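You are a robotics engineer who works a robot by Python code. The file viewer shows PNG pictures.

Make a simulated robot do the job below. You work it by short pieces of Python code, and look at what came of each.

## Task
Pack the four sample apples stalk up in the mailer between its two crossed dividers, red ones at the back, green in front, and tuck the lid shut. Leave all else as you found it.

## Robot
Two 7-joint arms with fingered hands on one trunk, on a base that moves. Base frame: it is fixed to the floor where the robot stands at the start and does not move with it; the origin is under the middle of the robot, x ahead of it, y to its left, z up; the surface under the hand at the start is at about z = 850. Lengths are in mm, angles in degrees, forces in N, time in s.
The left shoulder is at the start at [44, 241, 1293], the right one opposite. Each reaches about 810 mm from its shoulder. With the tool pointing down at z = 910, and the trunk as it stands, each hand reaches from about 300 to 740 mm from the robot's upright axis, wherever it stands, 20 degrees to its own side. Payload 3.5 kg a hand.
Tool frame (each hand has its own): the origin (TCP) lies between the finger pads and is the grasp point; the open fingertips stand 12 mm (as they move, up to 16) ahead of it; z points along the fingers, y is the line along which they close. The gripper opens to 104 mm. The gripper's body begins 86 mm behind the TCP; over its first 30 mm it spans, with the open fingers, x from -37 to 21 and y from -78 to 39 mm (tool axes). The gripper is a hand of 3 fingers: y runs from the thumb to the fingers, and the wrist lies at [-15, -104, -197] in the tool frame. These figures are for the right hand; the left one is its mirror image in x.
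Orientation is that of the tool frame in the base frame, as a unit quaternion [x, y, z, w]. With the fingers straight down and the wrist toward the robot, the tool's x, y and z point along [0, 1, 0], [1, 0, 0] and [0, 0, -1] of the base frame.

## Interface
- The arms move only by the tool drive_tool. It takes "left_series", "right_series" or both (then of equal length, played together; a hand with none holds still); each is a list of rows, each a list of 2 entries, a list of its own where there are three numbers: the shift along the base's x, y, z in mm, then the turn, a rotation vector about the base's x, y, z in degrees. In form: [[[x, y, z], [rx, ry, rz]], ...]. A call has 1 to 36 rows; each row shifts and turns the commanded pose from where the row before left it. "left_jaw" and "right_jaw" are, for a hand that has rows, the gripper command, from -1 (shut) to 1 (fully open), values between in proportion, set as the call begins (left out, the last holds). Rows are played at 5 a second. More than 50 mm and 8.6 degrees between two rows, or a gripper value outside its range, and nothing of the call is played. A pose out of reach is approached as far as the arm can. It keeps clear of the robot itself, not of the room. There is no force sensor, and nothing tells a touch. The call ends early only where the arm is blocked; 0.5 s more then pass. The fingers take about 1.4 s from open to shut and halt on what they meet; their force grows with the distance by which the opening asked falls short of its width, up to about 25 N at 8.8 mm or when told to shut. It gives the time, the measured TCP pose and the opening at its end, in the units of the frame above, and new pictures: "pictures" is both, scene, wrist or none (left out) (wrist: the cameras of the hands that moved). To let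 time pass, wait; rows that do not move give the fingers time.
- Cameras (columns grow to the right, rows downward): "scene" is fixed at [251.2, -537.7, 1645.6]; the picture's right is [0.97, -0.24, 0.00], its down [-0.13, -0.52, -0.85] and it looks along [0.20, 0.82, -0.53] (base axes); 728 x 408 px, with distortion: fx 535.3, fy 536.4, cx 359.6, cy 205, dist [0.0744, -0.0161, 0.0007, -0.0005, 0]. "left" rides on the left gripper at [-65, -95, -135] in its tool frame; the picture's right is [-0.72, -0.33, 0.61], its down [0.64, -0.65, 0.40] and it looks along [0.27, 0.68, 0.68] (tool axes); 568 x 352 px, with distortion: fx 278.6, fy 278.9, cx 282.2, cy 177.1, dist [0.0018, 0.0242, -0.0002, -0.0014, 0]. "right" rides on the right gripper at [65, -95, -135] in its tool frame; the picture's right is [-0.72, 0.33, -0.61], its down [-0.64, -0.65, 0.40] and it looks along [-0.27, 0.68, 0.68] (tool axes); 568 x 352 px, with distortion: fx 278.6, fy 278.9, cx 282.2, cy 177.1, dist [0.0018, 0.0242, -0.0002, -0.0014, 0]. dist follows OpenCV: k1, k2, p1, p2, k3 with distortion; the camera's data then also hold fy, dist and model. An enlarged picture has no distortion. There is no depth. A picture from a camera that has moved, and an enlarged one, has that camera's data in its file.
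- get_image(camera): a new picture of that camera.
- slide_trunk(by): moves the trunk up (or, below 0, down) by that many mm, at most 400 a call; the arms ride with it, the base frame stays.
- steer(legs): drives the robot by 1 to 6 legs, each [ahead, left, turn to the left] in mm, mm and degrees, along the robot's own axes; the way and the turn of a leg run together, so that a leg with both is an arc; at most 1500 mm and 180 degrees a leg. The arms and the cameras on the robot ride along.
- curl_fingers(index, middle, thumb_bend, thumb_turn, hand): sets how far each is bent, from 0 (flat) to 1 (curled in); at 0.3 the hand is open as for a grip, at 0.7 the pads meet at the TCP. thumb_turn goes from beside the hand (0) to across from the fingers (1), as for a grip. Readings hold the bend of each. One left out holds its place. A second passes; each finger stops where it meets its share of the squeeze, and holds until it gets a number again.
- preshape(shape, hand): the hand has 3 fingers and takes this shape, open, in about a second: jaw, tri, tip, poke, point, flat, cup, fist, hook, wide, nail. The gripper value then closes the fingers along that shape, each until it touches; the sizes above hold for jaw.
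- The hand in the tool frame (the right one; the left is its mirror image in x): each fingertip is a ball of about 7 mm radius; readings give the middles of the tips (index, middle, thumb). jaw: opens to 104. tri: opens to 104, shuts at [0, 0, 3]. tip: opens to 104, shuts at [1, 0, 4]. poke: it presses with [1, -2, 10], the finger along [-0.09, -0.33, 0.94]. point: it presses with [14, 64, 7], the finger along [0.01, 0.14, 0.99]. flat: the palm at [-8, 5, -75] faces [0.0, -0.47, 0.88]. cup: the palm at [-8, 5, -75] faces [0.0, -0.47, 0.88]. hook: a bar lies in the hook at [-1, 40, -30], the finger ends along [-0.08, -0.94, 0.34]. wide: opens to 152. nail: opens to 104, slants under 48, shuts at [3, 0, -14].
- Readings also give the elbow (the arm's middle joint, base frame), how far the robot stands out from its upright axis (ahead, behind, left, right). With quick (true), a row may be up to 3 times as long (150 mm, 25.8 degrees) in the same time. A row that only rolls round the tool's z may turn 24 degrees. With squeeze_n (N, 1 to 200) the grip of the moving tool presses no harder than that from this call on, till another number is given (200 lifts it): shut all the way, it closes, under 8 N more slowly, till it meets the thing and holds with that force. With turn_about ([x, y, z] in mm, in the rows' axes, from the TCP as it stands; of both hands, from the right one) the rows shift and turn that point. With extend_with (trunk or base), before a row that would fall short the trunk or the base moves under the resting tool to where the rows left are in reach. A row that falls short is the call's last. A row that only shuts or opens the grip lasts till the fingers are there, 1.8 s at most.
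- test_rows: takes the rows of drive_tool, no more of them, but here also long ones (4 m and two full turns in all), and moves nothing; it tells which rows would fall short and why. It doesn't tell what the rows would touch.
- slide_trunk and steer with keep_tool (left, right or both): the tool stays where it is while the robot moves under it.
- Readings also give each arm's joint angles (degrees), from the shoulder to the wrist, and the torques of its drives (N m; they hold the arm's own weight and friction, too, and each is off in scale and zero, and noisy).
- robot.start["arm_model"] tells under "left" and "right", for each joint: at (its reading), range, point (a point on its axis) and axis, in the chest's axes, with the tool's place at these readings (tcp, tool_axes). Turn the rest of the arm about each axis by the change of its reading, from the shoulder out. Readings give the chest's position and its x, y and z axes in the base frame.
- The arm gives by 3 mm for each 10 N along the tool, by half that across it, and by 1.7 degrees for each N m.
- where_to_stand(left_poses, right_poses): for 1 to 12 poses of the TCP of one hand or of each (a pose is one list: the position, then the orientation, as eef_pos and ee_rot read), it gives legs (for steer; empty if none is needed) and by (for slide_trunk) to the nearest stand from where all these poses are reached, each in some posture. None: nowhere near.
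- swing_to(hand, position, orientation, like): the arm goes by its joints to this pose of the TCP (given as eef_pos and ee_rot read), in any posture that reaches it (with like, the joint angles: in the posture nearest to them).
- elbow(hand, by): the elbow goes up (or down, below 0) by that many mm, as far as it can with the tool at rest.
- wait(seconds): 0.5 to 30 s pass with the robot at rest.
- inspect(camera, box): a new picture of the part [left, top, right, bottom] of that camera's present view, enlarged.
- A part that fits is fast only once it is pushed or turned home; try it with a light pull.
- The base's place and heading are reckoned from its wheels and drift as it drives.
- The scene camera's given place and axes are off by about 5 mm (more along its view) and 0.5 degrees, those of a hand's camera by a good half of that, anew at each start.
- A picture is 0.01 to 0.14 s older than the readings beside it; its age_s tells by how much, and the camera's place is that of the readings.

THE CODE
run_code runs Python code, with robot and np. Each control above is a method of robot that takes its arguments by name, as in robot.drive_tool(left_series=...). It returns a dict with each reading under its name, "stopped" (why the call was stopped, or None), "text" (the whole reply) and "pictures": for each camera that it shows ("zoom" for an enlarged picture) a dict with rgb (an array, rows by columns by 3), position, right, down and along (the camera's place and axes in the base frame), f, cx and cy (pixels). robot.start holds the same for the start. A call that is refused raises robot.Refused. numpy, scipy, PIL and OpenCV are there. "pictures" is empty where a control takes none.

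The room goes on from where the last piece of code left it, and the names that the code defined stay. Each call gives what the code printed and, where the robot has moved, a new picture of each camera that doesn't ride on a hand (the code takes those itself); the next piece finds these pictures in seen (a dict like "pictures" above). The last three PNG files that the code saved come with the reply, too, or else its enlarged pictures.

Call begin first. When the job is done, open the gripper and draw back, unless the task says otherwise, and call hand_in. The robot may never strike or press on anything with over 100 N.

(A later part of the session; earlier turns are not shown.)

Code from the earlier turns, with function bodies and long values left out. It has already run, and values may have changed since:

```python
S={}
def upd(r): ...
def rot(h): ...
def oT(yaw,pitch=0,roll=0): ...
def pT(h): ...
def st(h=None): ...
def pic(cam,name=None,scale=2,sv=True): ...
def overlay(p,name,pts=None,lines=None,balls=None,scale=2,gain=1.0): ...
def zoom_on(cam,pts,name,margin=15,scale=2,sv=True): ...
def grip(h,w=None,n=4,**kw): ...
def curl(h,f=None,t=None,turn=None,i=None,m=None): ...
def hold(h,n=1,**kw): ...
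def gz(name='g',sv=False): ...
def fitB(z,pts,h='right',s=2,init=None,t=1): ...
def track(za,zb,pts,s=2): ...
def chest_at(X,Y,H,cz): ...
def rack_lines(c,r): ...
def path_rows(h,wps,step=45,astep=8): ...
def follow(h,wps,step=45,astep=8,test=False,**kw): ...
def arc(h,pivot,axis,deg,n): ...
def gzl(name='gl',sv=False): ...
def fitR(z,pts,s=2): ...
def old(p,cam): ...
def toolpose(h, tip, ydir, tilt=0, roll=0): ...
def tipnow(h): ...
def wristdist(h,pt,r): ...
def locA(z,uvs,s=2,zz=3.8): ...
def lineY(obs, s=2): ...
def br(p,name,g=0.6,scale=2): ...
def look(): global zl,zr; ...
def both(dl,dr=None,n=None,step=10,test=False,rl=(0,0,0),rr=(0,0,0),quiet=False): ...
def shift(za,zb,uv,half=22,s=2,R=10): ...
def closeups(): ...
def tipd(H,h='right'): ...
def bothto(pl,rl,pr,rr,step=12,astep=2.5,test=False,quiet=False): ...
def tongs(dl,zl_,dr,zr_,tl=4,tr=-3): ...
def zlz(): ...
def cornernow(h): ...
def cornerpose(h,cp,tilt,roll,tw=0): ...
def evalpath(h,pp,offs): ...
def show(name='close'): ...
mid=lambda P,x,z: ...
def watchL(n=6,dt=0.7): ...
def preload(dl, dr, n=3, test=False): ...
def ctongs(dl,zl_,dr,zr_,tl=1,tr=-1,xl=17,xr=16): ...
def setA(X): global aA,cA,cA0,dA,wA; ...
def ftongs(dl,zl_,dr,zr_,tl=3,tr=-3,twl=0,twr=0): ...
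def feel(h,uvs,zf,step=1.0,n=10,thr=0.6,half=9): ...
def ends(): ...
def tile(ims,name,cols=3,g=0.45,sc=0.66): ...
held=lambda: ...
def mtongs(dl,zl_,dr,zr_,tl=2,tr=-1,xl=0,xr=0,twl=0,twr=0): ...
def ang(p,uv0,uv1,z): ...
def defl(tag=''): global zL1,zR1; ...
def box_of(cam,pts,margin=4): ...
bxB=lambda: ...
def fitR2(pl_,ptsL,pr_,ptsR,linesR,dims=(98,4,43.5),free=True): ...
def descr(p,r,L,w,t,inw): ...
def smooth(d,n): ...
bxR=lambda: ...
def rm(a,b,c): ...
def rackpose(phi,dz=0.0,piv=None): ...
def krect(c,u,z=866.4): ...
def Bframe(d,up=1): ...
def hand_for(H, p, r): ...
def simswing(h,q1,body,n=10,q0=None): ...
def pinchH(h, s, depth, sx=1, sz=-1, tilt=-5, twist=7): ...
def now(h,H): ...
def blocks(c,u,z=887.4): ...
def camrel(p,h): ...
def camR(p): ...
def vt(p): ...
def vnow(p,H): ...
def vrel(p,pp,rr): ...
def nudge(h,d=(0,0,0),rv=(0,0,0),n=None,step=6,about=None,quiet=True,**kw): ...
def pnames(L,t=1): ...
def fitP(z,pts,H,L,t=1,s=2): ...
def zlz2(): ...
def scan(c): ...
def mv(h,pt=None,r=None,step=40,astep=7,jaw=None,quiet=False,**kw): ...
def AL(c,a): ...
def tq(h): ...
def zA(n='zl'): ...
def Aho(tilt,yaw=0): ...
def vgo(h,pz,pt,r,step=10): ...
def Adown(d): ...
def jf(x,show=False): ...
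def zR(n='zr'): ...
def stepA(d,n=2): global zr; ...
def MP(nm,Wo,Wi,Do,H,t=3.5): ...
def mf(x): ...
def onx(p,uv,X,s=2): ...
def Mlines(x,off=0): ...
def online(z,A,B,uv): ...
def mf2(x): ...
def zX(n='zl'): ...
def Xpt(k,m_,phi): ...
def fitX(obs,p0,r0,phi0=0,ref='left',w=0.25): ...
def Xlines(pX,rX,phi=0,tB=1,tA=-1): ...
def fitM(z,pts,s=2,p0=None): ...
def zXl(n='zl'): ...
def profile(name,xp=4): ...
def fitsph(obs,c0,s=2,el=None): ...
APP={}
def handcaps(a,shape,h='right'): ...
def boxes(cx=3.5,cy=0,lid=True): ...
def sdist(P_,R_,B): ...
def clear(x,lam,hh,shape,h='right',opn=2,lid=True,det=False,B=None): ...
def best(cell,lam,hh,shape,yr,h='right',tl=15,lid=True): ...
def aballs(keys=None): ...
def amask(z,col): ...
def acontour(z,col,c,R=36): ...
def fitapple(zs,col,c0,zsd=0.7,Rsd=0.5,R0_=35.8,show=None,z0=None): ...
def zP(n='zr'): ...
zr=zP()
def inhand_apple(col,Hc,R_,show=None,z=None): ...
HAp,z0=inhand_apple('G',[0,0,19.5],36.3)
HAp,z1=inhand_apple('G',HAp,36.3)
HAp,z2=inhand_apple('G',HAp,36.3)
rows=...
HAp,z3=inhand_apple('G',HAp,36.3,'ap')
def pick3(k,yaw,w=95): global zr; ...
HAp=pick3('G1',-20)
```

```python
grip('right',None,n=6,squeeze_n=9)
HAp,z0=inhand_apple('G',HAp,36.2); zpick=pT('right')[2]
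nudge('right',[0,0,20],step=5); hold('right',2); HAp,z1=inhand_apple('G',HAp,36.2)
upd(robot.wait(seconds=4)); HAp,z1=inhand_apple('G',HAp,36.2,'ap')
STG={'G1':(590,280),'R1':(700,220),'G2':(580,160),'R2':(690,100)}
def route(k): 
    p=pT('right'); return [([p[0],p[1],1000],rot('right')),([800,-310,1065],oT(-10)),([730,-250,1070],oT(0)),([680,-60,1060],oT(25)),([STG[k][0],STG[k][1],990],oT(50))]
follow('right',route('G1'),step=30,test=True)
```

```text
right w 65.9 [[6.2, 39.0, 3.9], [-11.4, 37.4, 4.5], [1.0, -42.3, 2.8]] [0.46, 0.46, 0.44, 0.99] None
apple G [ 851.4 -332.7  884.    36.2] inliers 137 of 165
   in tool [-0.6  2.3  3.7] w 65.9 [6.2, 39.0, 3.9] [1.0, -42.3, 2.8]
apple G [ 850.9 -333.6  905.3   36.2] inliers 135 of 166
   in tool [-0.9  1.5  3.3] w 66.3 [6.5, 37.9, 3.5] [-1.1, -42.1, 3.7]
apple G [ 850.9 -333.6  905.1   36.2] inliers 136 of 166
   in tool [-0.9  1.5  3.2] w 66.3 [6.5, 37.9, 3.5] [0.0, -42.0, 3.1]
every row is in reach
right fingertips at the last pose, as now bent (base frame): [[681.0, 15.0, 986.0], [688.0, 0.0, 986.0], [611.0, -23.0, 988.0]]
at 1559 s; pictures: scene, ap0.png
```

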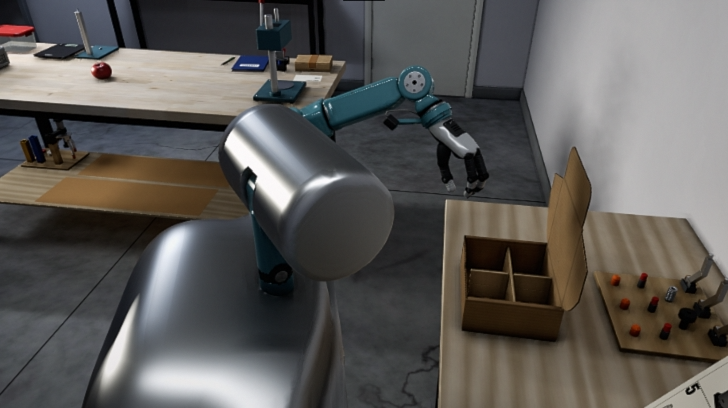

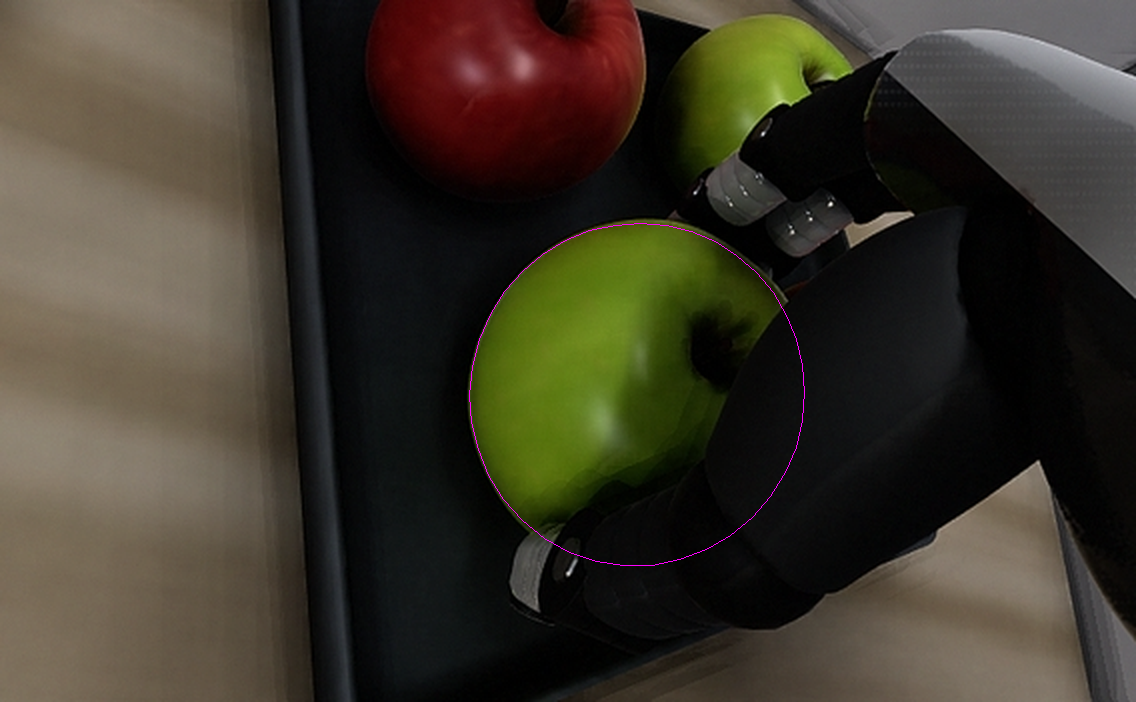

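```python
def setdown(zstart,nmax=10,dz=1.5):
    nudge('right',[0,0,zstart-pT('right')[2]],step=10); hold('right',2)
    z0=zP(); t0=tq('right'); zs=[]
    for i in range(nmax):
        nudge('right',[0,0,-dz],n=1); hold('right',1); z1=zP(); t=tq('right')-t0
        sh=shift(z0,z1,(690,365),half=22); print(i,pT('right')[2].round(1),t[[0,1,3,5]].round(2),sh)
        if t[0]<-1.3 or np.abs(sh[:2]).max()>1.2: break
follow('right',route('G1'),step=25,astep=5)
HAp,z1=inhand_apple('G',HAp,36.2); print(zpick)
setdown(zpick+3)
pl=zoom_on('left',[pT('right')+[a,b,c] for a in (-70,70) for b in (-70,70) for c in (-35,60)],'pl')
```

```text
right T [589.9 282.3 989.2] ypr [50.1  0.   0.2] w 66.1 q [94, -1, -81, 97, 54, -82, 62] elb [ 614.  -73. 1142.] stop None
apple G [591.9 281.4 984.4  36.2] inliers 134 of 163
   in tool [-1.4  2.3  3.9] w 66.1 [6.5, 37.9, 3.5] [0.0, -42.0, 3.1]
890.3999999999999
0 892.7 [-0.09  0.35  0.53  0.  ] [-0.49 -0.01  0.99]
1 891.1 [-0.34 -0.08  0.17  0.04] [ 0.96 -1.1   0.99]
2 889.2 [-0.21  0.4   0.28  0.02] [ 1.1  -1.04  0.99]
3 887.7 [-0.57  0.01  0.38  0.02] [ 1.8  -0.45  0.99]
at 1574 s; pictures: scene, pl.png
```

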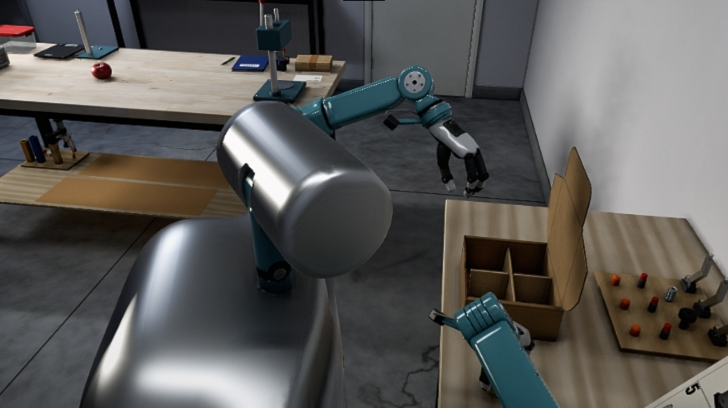

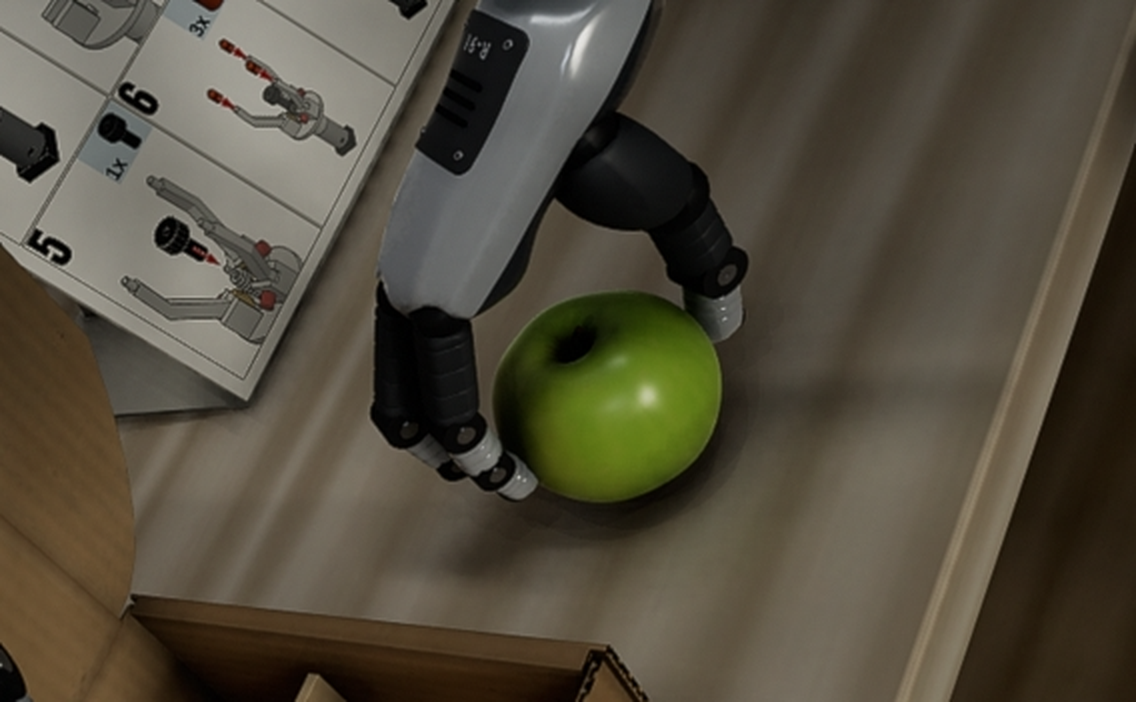

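```python
t0=tq('right')
for i in range(4):
    nudge('right',[0,0,-1.3],n=1); hold('right',1); t=tq('right')-t0; print(i,pT('right')[2].round(1),t[[0,1,3,5]].round(2))
    if t[0]<-1.0: break
grip('right',74,n=3); grip('right',95,n=3); hold('right',3)
pl=zoom_on('left',[pT('right')+[a,b,c] for a in (-70,70) for b in (-70,70) for c in (-35,60)],'pl')
HAp,z1=inhand_apple('G',HAp,36.2,'ap')
```

```text
0 885.9 [ 0.29  0.12 -0.1  -0.03]
1 885.5 [-0.31  0.52 -0.68 -0.24]
2 885.6 [-1.53  1.14 -1.1  -0.29]
right w 75.9 [[6.3, 44.6, 3.7], [-10.7, 44.4, 3.8], [-0.2, -45.6, 3.2]] [0.41, 0.41, 0.41, 0.99] None
right w 96.4 [[5.9, 54.3, 4.1], [-11.2, 53.5, 4.5], [-0.6, -55.3, 3.0]] [0.33, 0.34, 0.33, 0.98] None
apple G [591.6 280.4 880.7  36.2] inliers 139 of 163
   in tool [-0.7  1.1  1. ] w 96.4 [5.9, 54.3, 4.1] [-0.6, -55.3, 3.0]
at 1579 s; pictures: scene, pl.png, ap0.png
```

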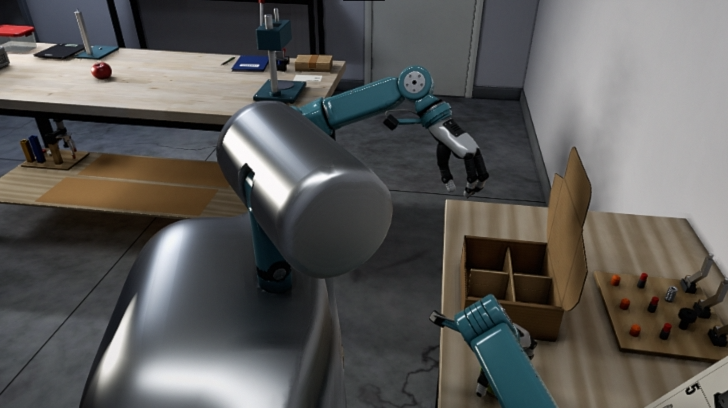

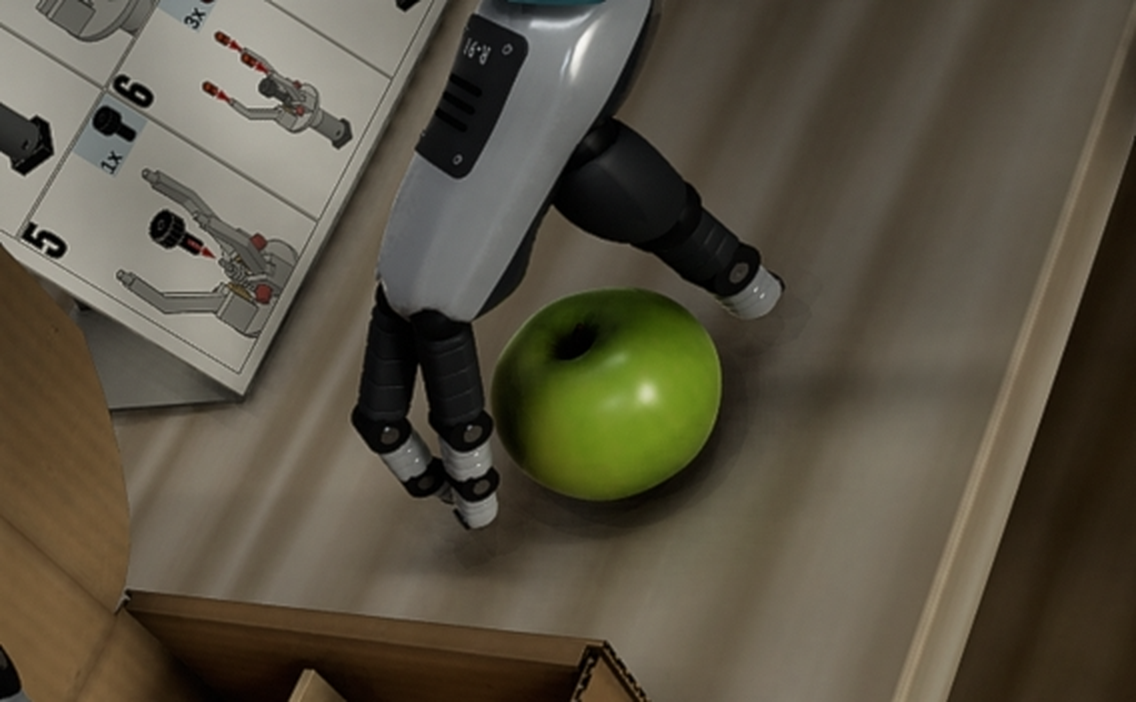

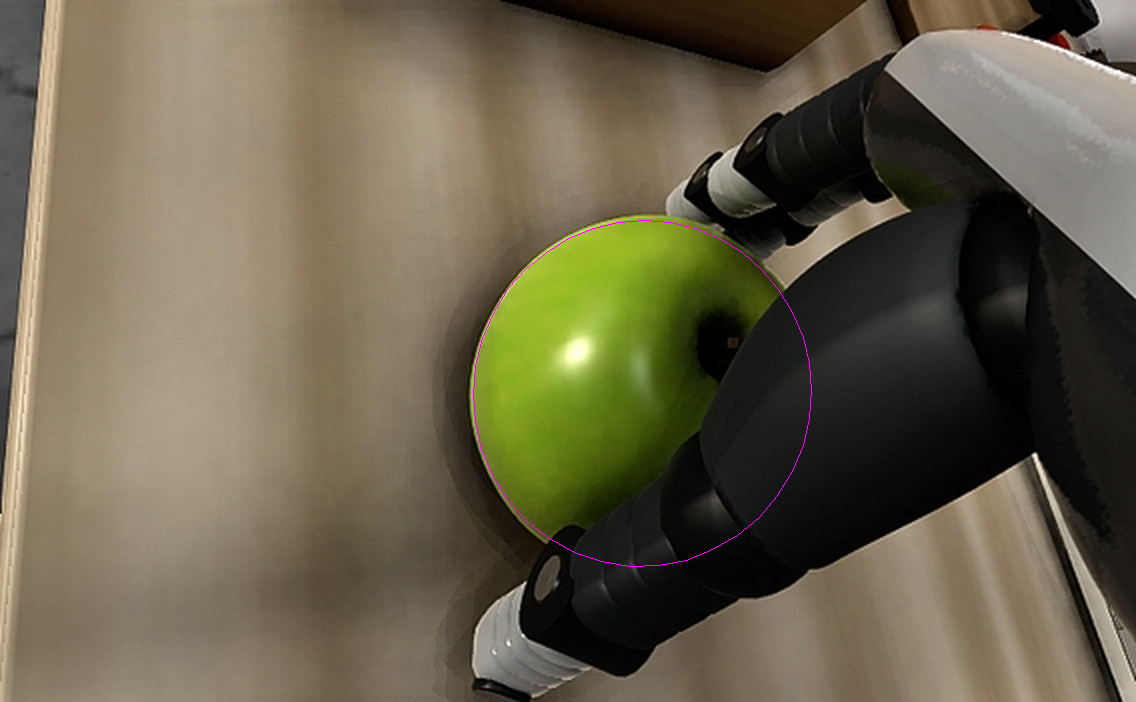

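```python
nudge('right',[0,0,50],step=8); nudge('right',[0,0,60],step=20); hold('right',1); st('right')
pl=pic('left','pl'); pr=pic('right','pr')
```

```text
right T [589.6 281.8 993. ] ypr [50.1 -0.   0.3] w 96.4 q [94, -1, -80, 97, 54, -82, 62] elb [ 618.  -74. 1140.] stop None
at 1582 s; pictures: scene, pl.png, pr.png
```

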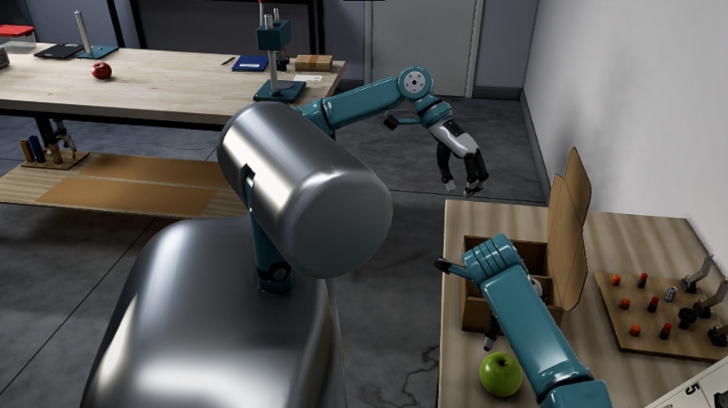

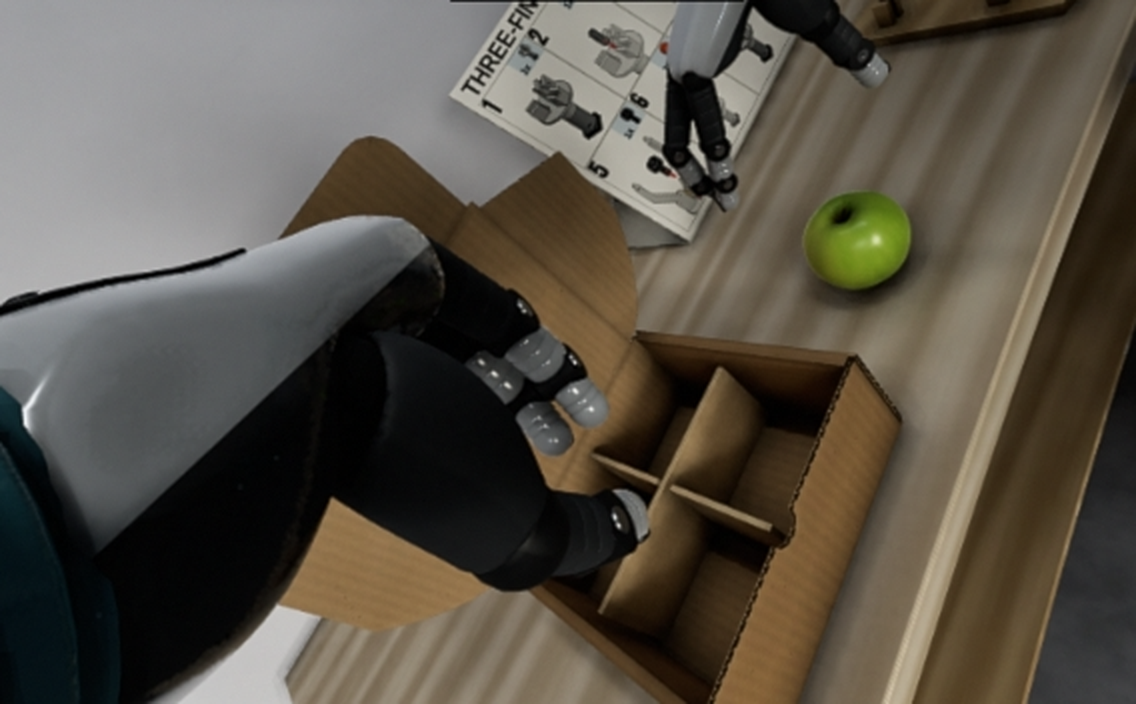

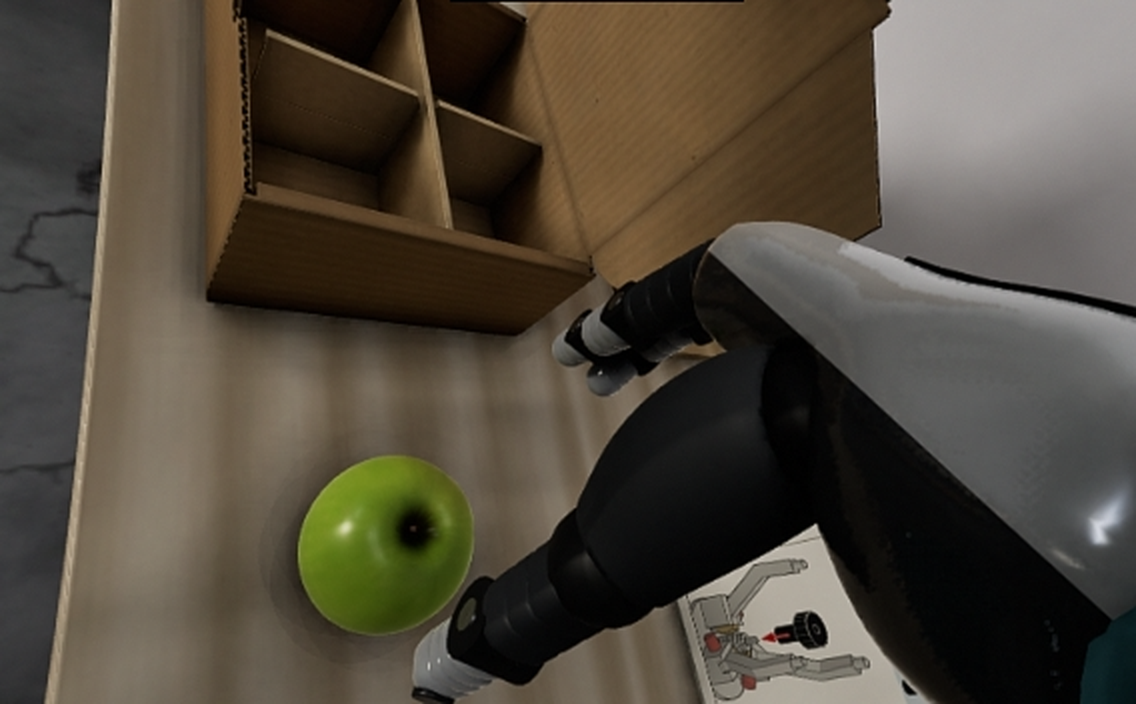

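```python
wp=[([620,200,1040],oT(45)),([680,-60,1060],oT(25)),([730,-250,1070],oT(10)),([820,-310,1060],oT(10)),([915,-300,1000],oT(15)),([937,-295,960],oT(15))]
follow('right',wp,step=30,astep=6,test=True)
```

```text
every row is in reach
right fingertips at the last pose, as now bent (base frame): [[764.0, -680.0, 956.0], [761.0, -697.0, 956.0], [656.0, -666.0, 957.0]]
at 1582 s; pictures: scene
```

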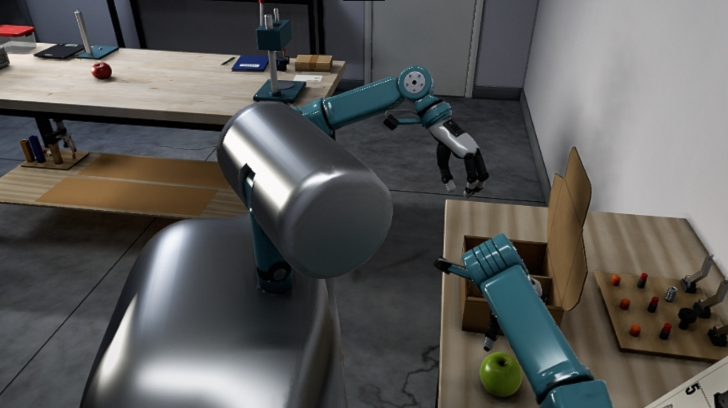

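```python
follow('right',wp[:4],step=30,astep=6); pr=pic('right','pr0'); 
follow('right',wp[4:],step=20,astep=6); hold('right',1); pr=pic('right','pr'); overlay(pr,'pr',balls=aballs(['R1','G2','R2']))
```

```text
right T [ 818.  -309.3 1060.3] ypr [10.  -0.2 -0.3] w 96.4 q [85, 82, -57, 97, 78, -75, 20] elb [ 478. -452. 1163.] stop None
right T [ 937.4 -297.   959.8] ypr [14.7 -0.2  0.1] w 96.4 q [84, 60, -65, 61, 78, -60, 0] elb [ 565. -378. 1128.] stop None
at 1591 s; pictures: scene, pr0.png, pr.png
```

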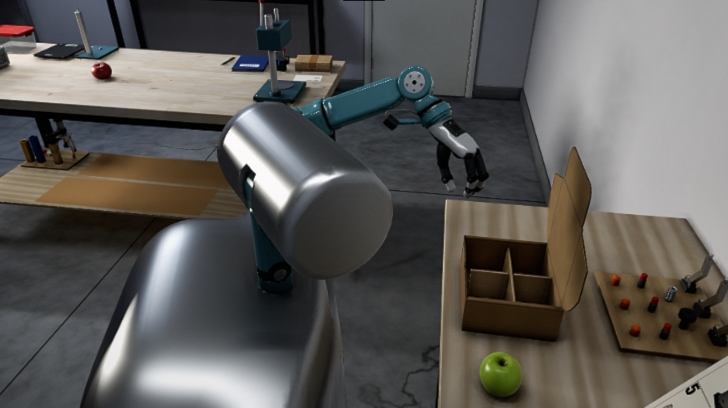

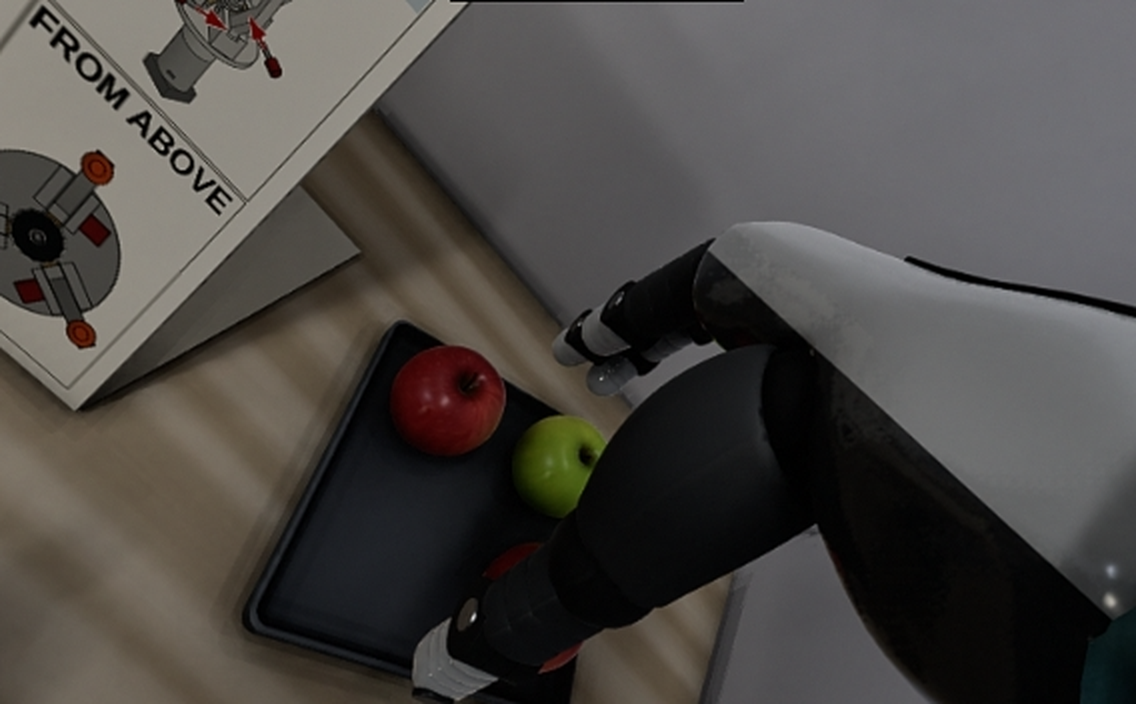

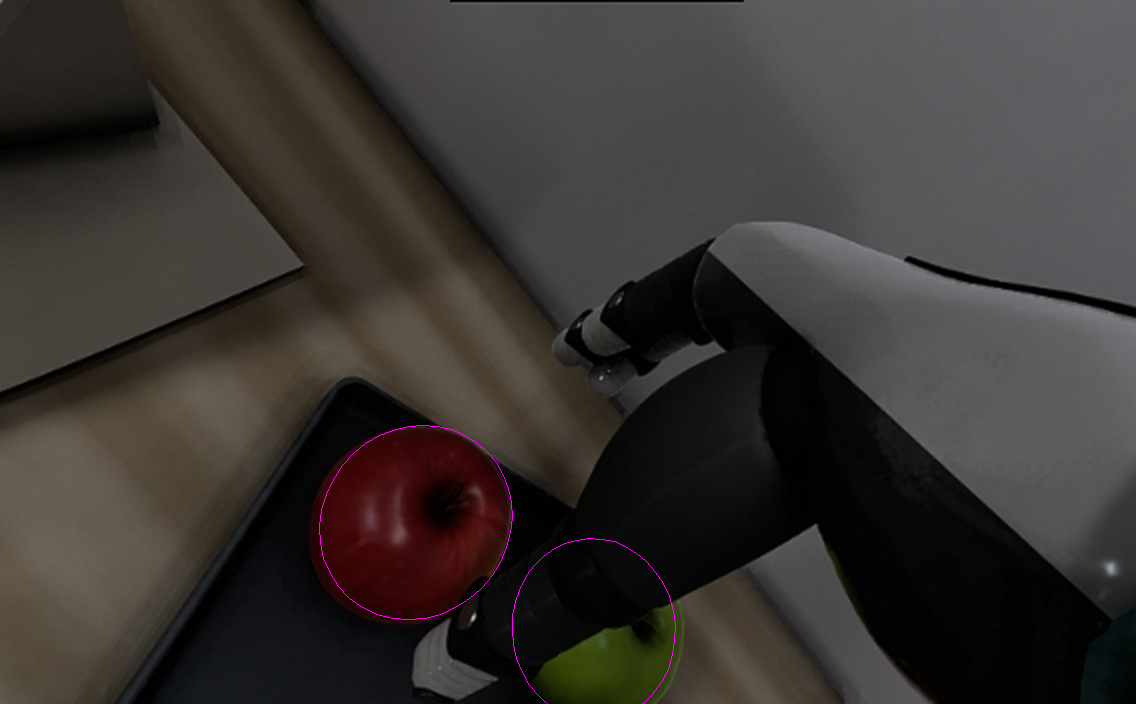

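```python
H=pick3('R1',15); st('right')
```

```text
apple R [ 933.2 -292.9  886.    35.9] inliers 164 of 202
apple R [ 934.9 -292.   886.    35.8] inliers 152 of 185
apple R [ 933.7 -292.7  886.9   35.8] inliers 132 of 168
   in tool [ 0.6 -0.4  2.6] w 96.4 [5.9, 54.3, 4.1] [-0.6, -55.3, 3.0]
right T [ 936.  -290.9  889.6] ypr [15.1  0.3 -0.4] w 96.4 q [76, 59, -65, 61, 77, -50, 0] elb [ 560. -376. 1102.] stop None
at 1594 s; pictures: scene, ap0.png
```

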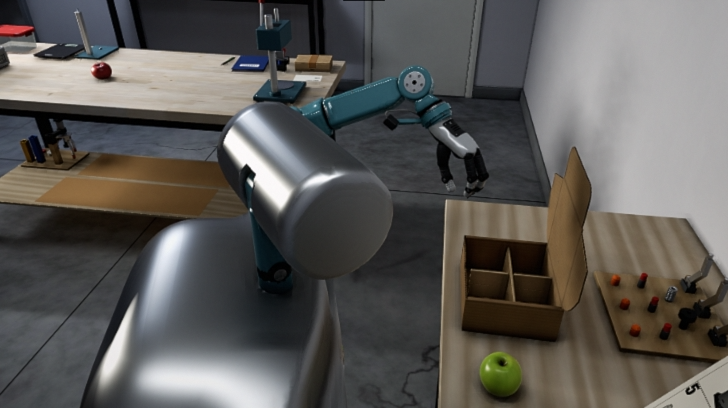

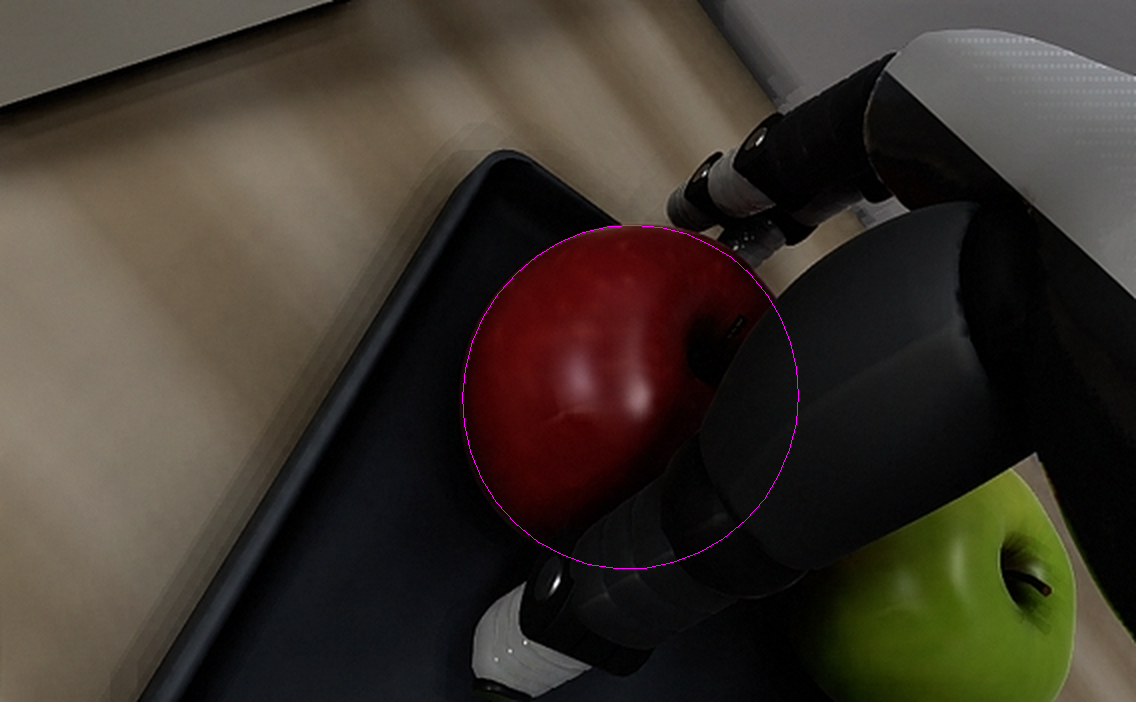

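```python
def take3(k,H):
    global zpick
    zpick=vt(zP())[0][2]
    grip('right',None,n=6,squeeze_n=9); H1,z=inhand_apple(k[0],H,APP[k][3])
    nudge('right',[0,0,20],step=5); hold('right',2); H2,z=inhand_apple(k[0],H1,APP[k][3],'ap'); print('zpick',zpick); return H2
H=take3('R1',H)
```

```text
right w 64.2 [[5.7, 37.9, 4.1], [-10.4, 36.4, 4.1], [0.0, -42.4, 2.9]] [0.46, 0.47, 0.44, 0.99] None
apple R [ 934.7 -292.4  886.5   35.8] inliers 127 of 166
   in tool [0.6 0.5 3. ] w 64.2 [5.7, 37.9, 4.1] [0.0, -42.4, 2.9]
apple R [ 934.7 -292.4  906.3   35.8] inliers 130 of 169
   in tool [ 0.8 -0.5  2.4] w 64.3 [5.7, 37.9, 4.1] [0.0, -42.4, 2.9]
zpick 889.4909821726246
at 1599 s; pictures: scene, ap0.png
```

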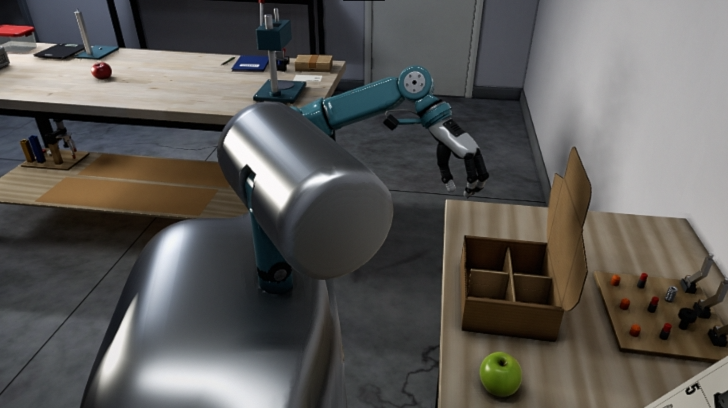

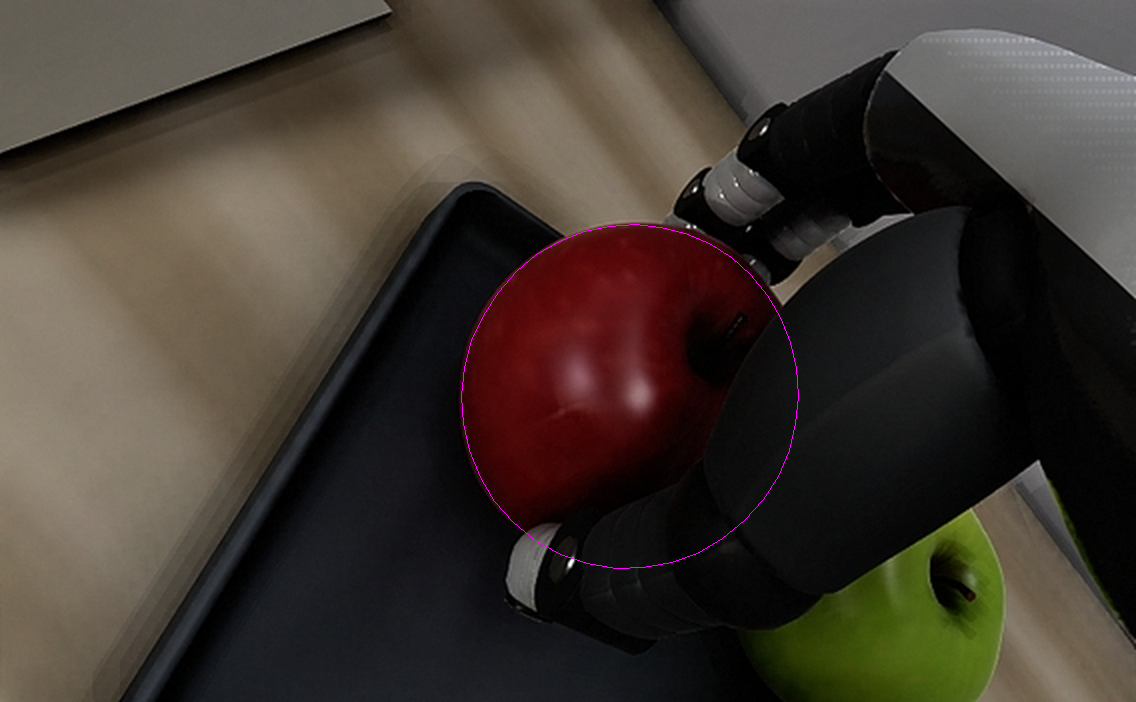

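```python
rt_=route('R1'); rt_[1]=([800,-310,1065],oT(5))
follow('right',rt_,step=25,astep=5); hold('right',1)
H,z=inhand_apple('R',H,APP['R1'][3]); pl=pic('left','pl'); pr=pic('right','pr')
```

```text
right T [700.8 219.  991. ] ypr [50.1  0.   0.2] w 64.9 q [92, 13, -76, 93, 58, -75, 44] elb [ 633. -147. 1133.] stop None
apple R [699.8 219.4 985.4  35.8] inliers 130 of 165
   in tool [-0.2  0.6  3.8] w 64.9 [5.7, 37.9, 4.1] [0.0, -42.4, 2.9]
at 1606 s; pictures: scene, pl.png, pr.png
```

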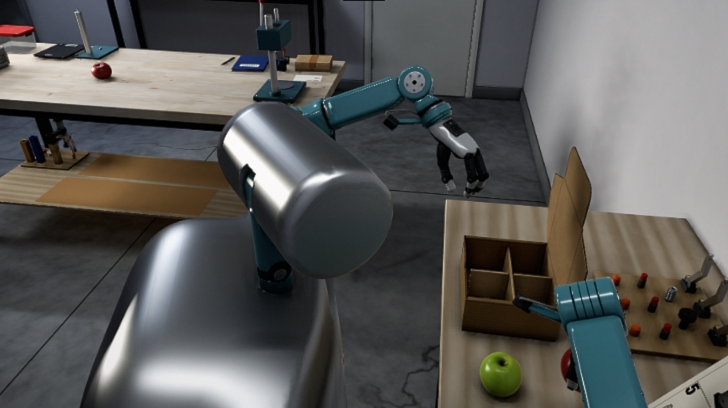

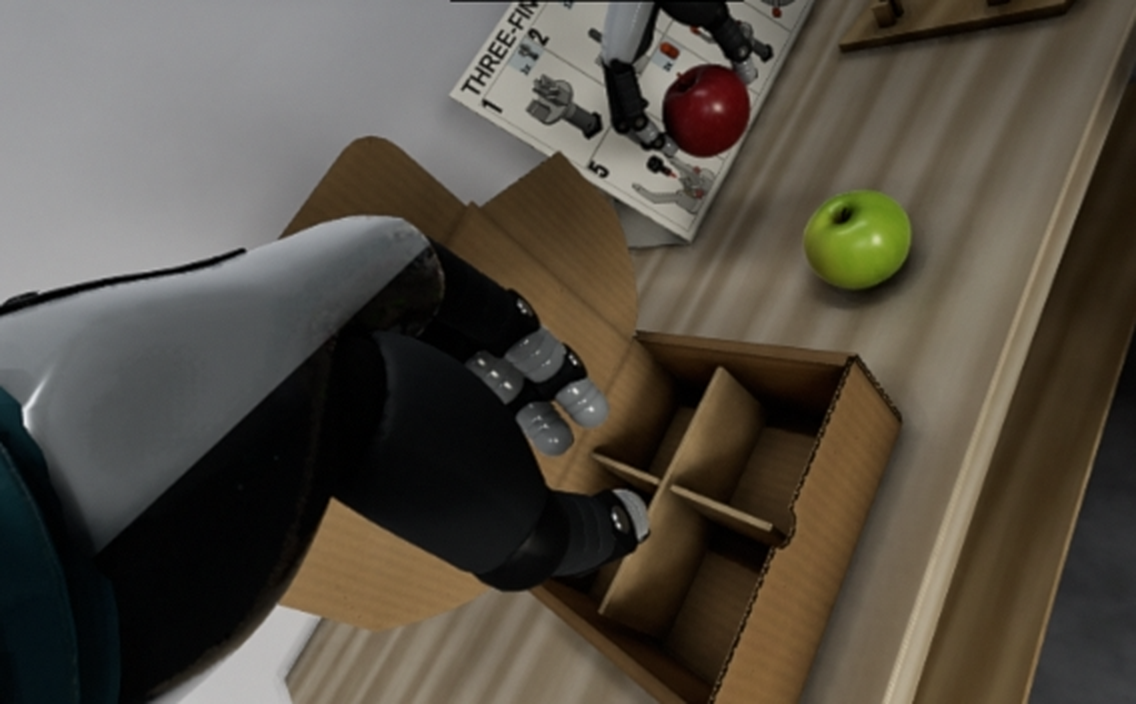

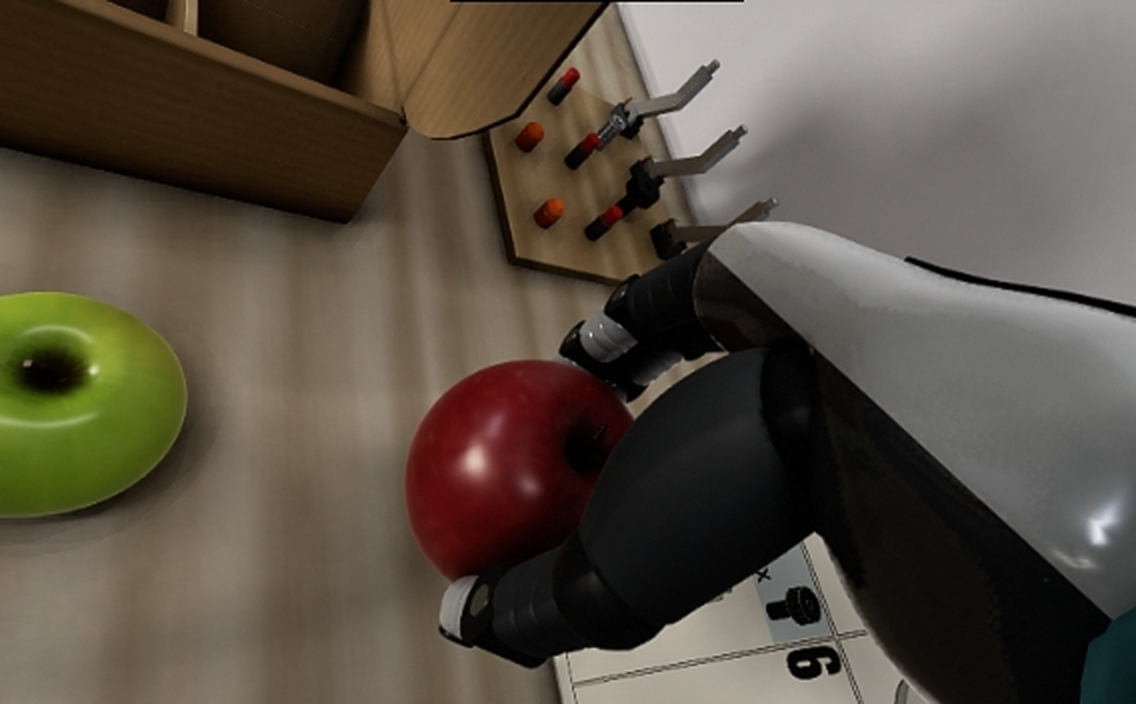

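```python
def setdown2(ztouch,over=2.5,dz=1.5):
    hold('right',1); z0=zP(); nudge('right',[0,0,ztouch+16-vt(z0)[0][2]],step=12); hold('right',1)
    z0=zP(); nudge('right',[0,0,ztouch+4-vt(z0)[0][2]],step=4); hold('right',2)
    z0=zP(); t0=tq('right')
    for i in range(8):
        nudge('right',[0,0,-dz],n=1); hold('right',1); z1=zP(); t=tq('right')-t0; zz=vt(z1)[0][2]
        sh=shift(z0,z1,(690,365),half=22); print(i,zz.round(1),t[[0,1,3,5]].round(2),sh)
        if t[0]<-1.2 or zz<ztouch-over: break
setdown2(zpick-4.5)
zs_=zoom_on('left',np.array([[700,220,850],[660,180,920],[740,260,920]]),'zs')
```

```text
0 888.7 [-0.78 -0.76  0.04  0.  ] [ 1.89 -1.91  0.97]
1 887.6 [-0.53 -0.29 -0.32 -0.05] [ 1.74 -0.33  0.97]
2 885.3 [-0.06 -0.34  0.09  0.02] [ 1.76 -0.27  0.97]
3 884.5 [-0.73  0.23 -0.09 -0.14] [ 1.95 -0.82  0.96]
4 884.1 [-2.19  0.07 -0.65 -0.14] [ 1.89 -0.93  0.97]
at 1614 s; pictures: scene, zs.png
```

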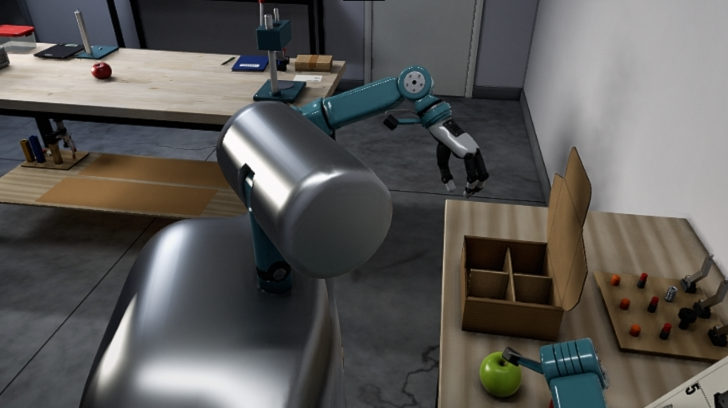

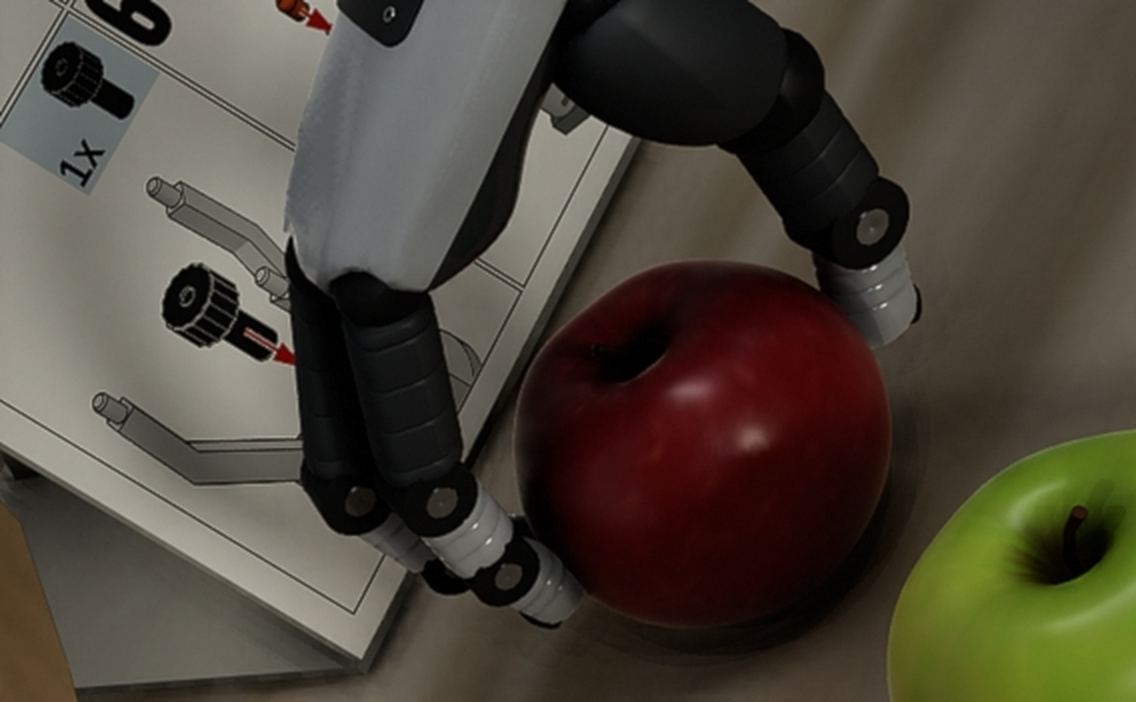

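```python
def release3(k):
    grip('right',74,n=4); grip('right',95,n=4); hold('right',1); H,z=inhand_apple(k[0],[0,0,3],APP[k][3])
    t_,r_=vt(z); c=t_+r_.apply(H)
    nudge('right',[0,0,50],step=8); hold('right',1); za=zP(); APP[k]=fitapple([za,z],k[0],c,z0=881.5,show='ap')
    nudge('right',[0,0,60],step=20); st('right')
release3('R1')
```

```text
right w 74.4 [[6.1, 42.6, 3.4], [-11.4, 43.7, 3.8], [0.0, -45.2, 3.2]] [0.42, 0.41, 0.42, 0.99] None
right w 96.6 [[5.5, 53.6, 3.6], [-10.9, 53.8, 4.1], [0.4, -54.6, 3.3]] [0.33, 0.34, 0.33, 0.98] None
apple R [700.2 218.3 881.7  35.8] inliers 134 of 168
   in tool [ 0.1 -0.4  0.9] w 96.6 [5.5, 53.6, 3.6] [0.4, -54.6, 3.3]
apple R [700.  218.4 881.5  35.7] inliers 280 of 363
right T [700.8 219.4 994.3] ypr [49.9  0.1  0.2] w 96.6 q [92, 13, -76, 92, 58, -75, 44] elb [ 633. -144. 1134.] stop None
at 1621 s; pictures: scene, ap0.png, ap1.png
```

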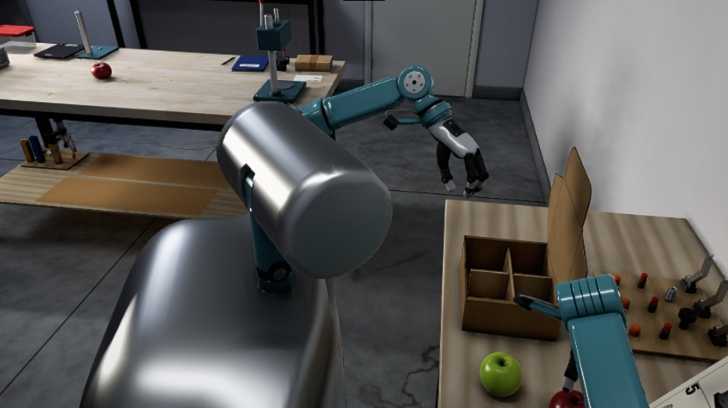

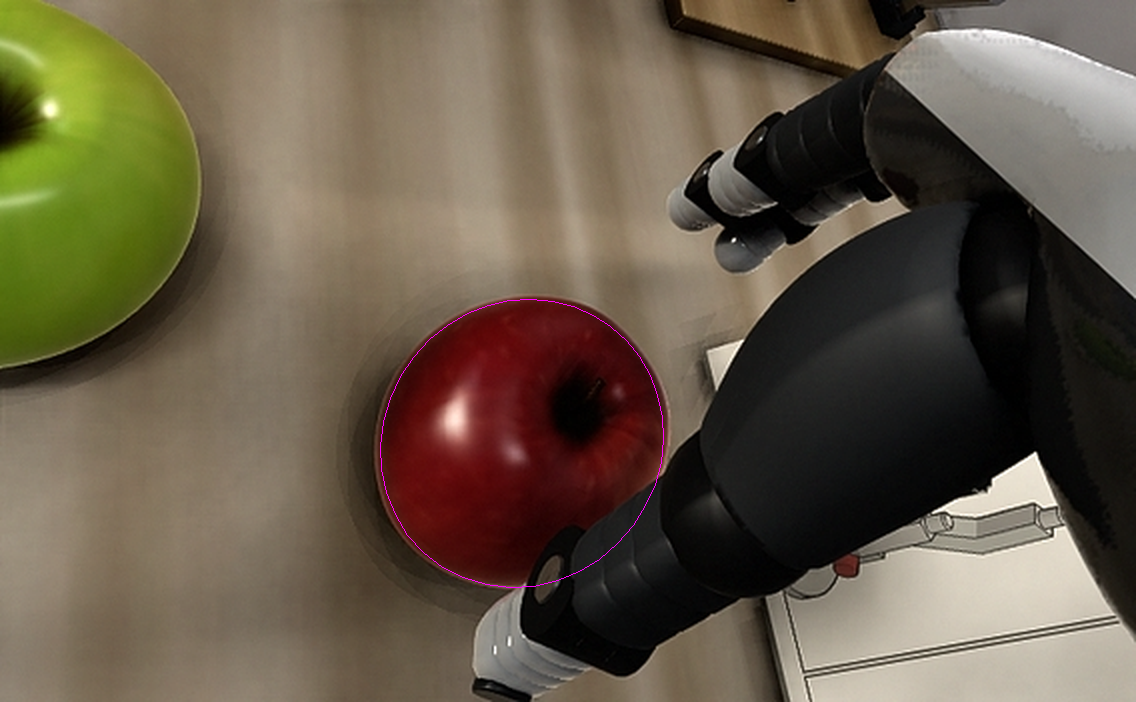

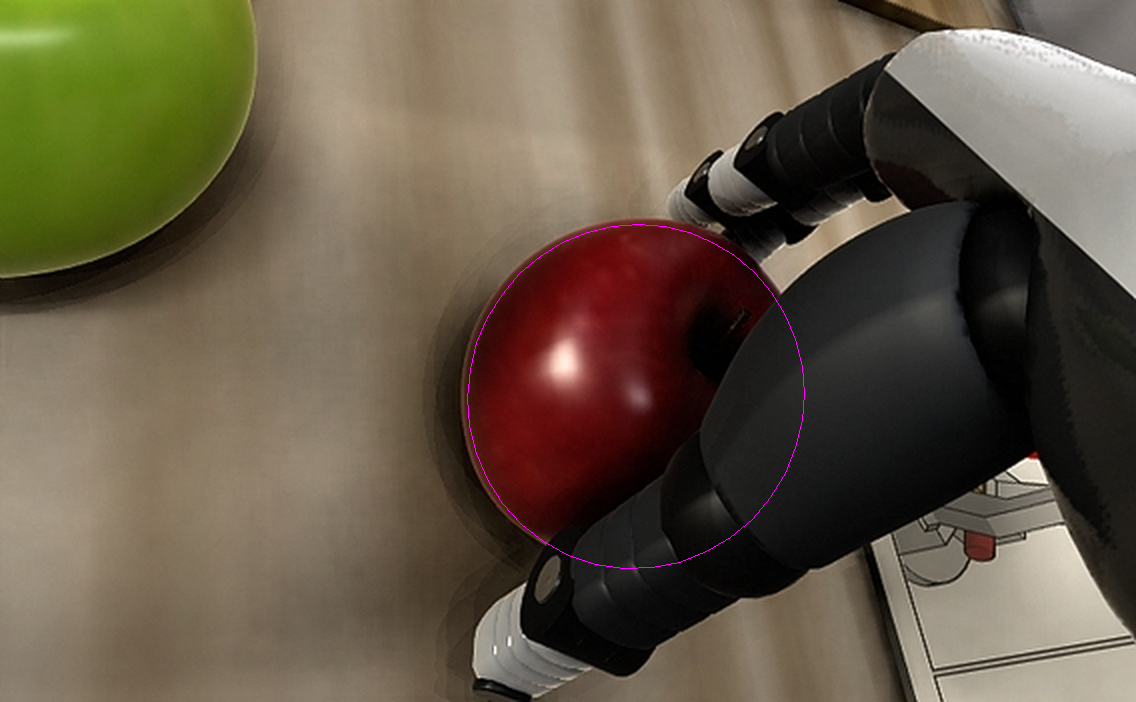

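```python
wp=[([690,160,1040],oT(45)),([680,-60,1060],oT(25)),([730,-250,1070],oT(0)),([800,-350,1060],oT(-15)),([865,-410,1000],oT(-20)),([878,-420,960],oT(-20))]
follow('right',wp,step=30,astep=6,test=True)
follow('right',wp,step=30,astep=6); hold('right',1); pr=pic('right','pr'); overlay(pr,'pr',balls=aballs(['G2','R2']),gain=1.5)
```

```text
every row is in reach
right fingertips at the last pose, as now bent (base frame): [[645.0, -796.0, 955.0], [633.0, -808.0, 955.0], [565.0, -722.0, 956.0]]
right T [ 877.3 -418.9  957.5] ypr [-19.9   0.1  -0.4] w 96.6 q [81, 78, -69, 78, 62, -63, 40] elb [ 499. -442. 1145.] stop None
at 1627 s; pictures: scene, pr.png
```

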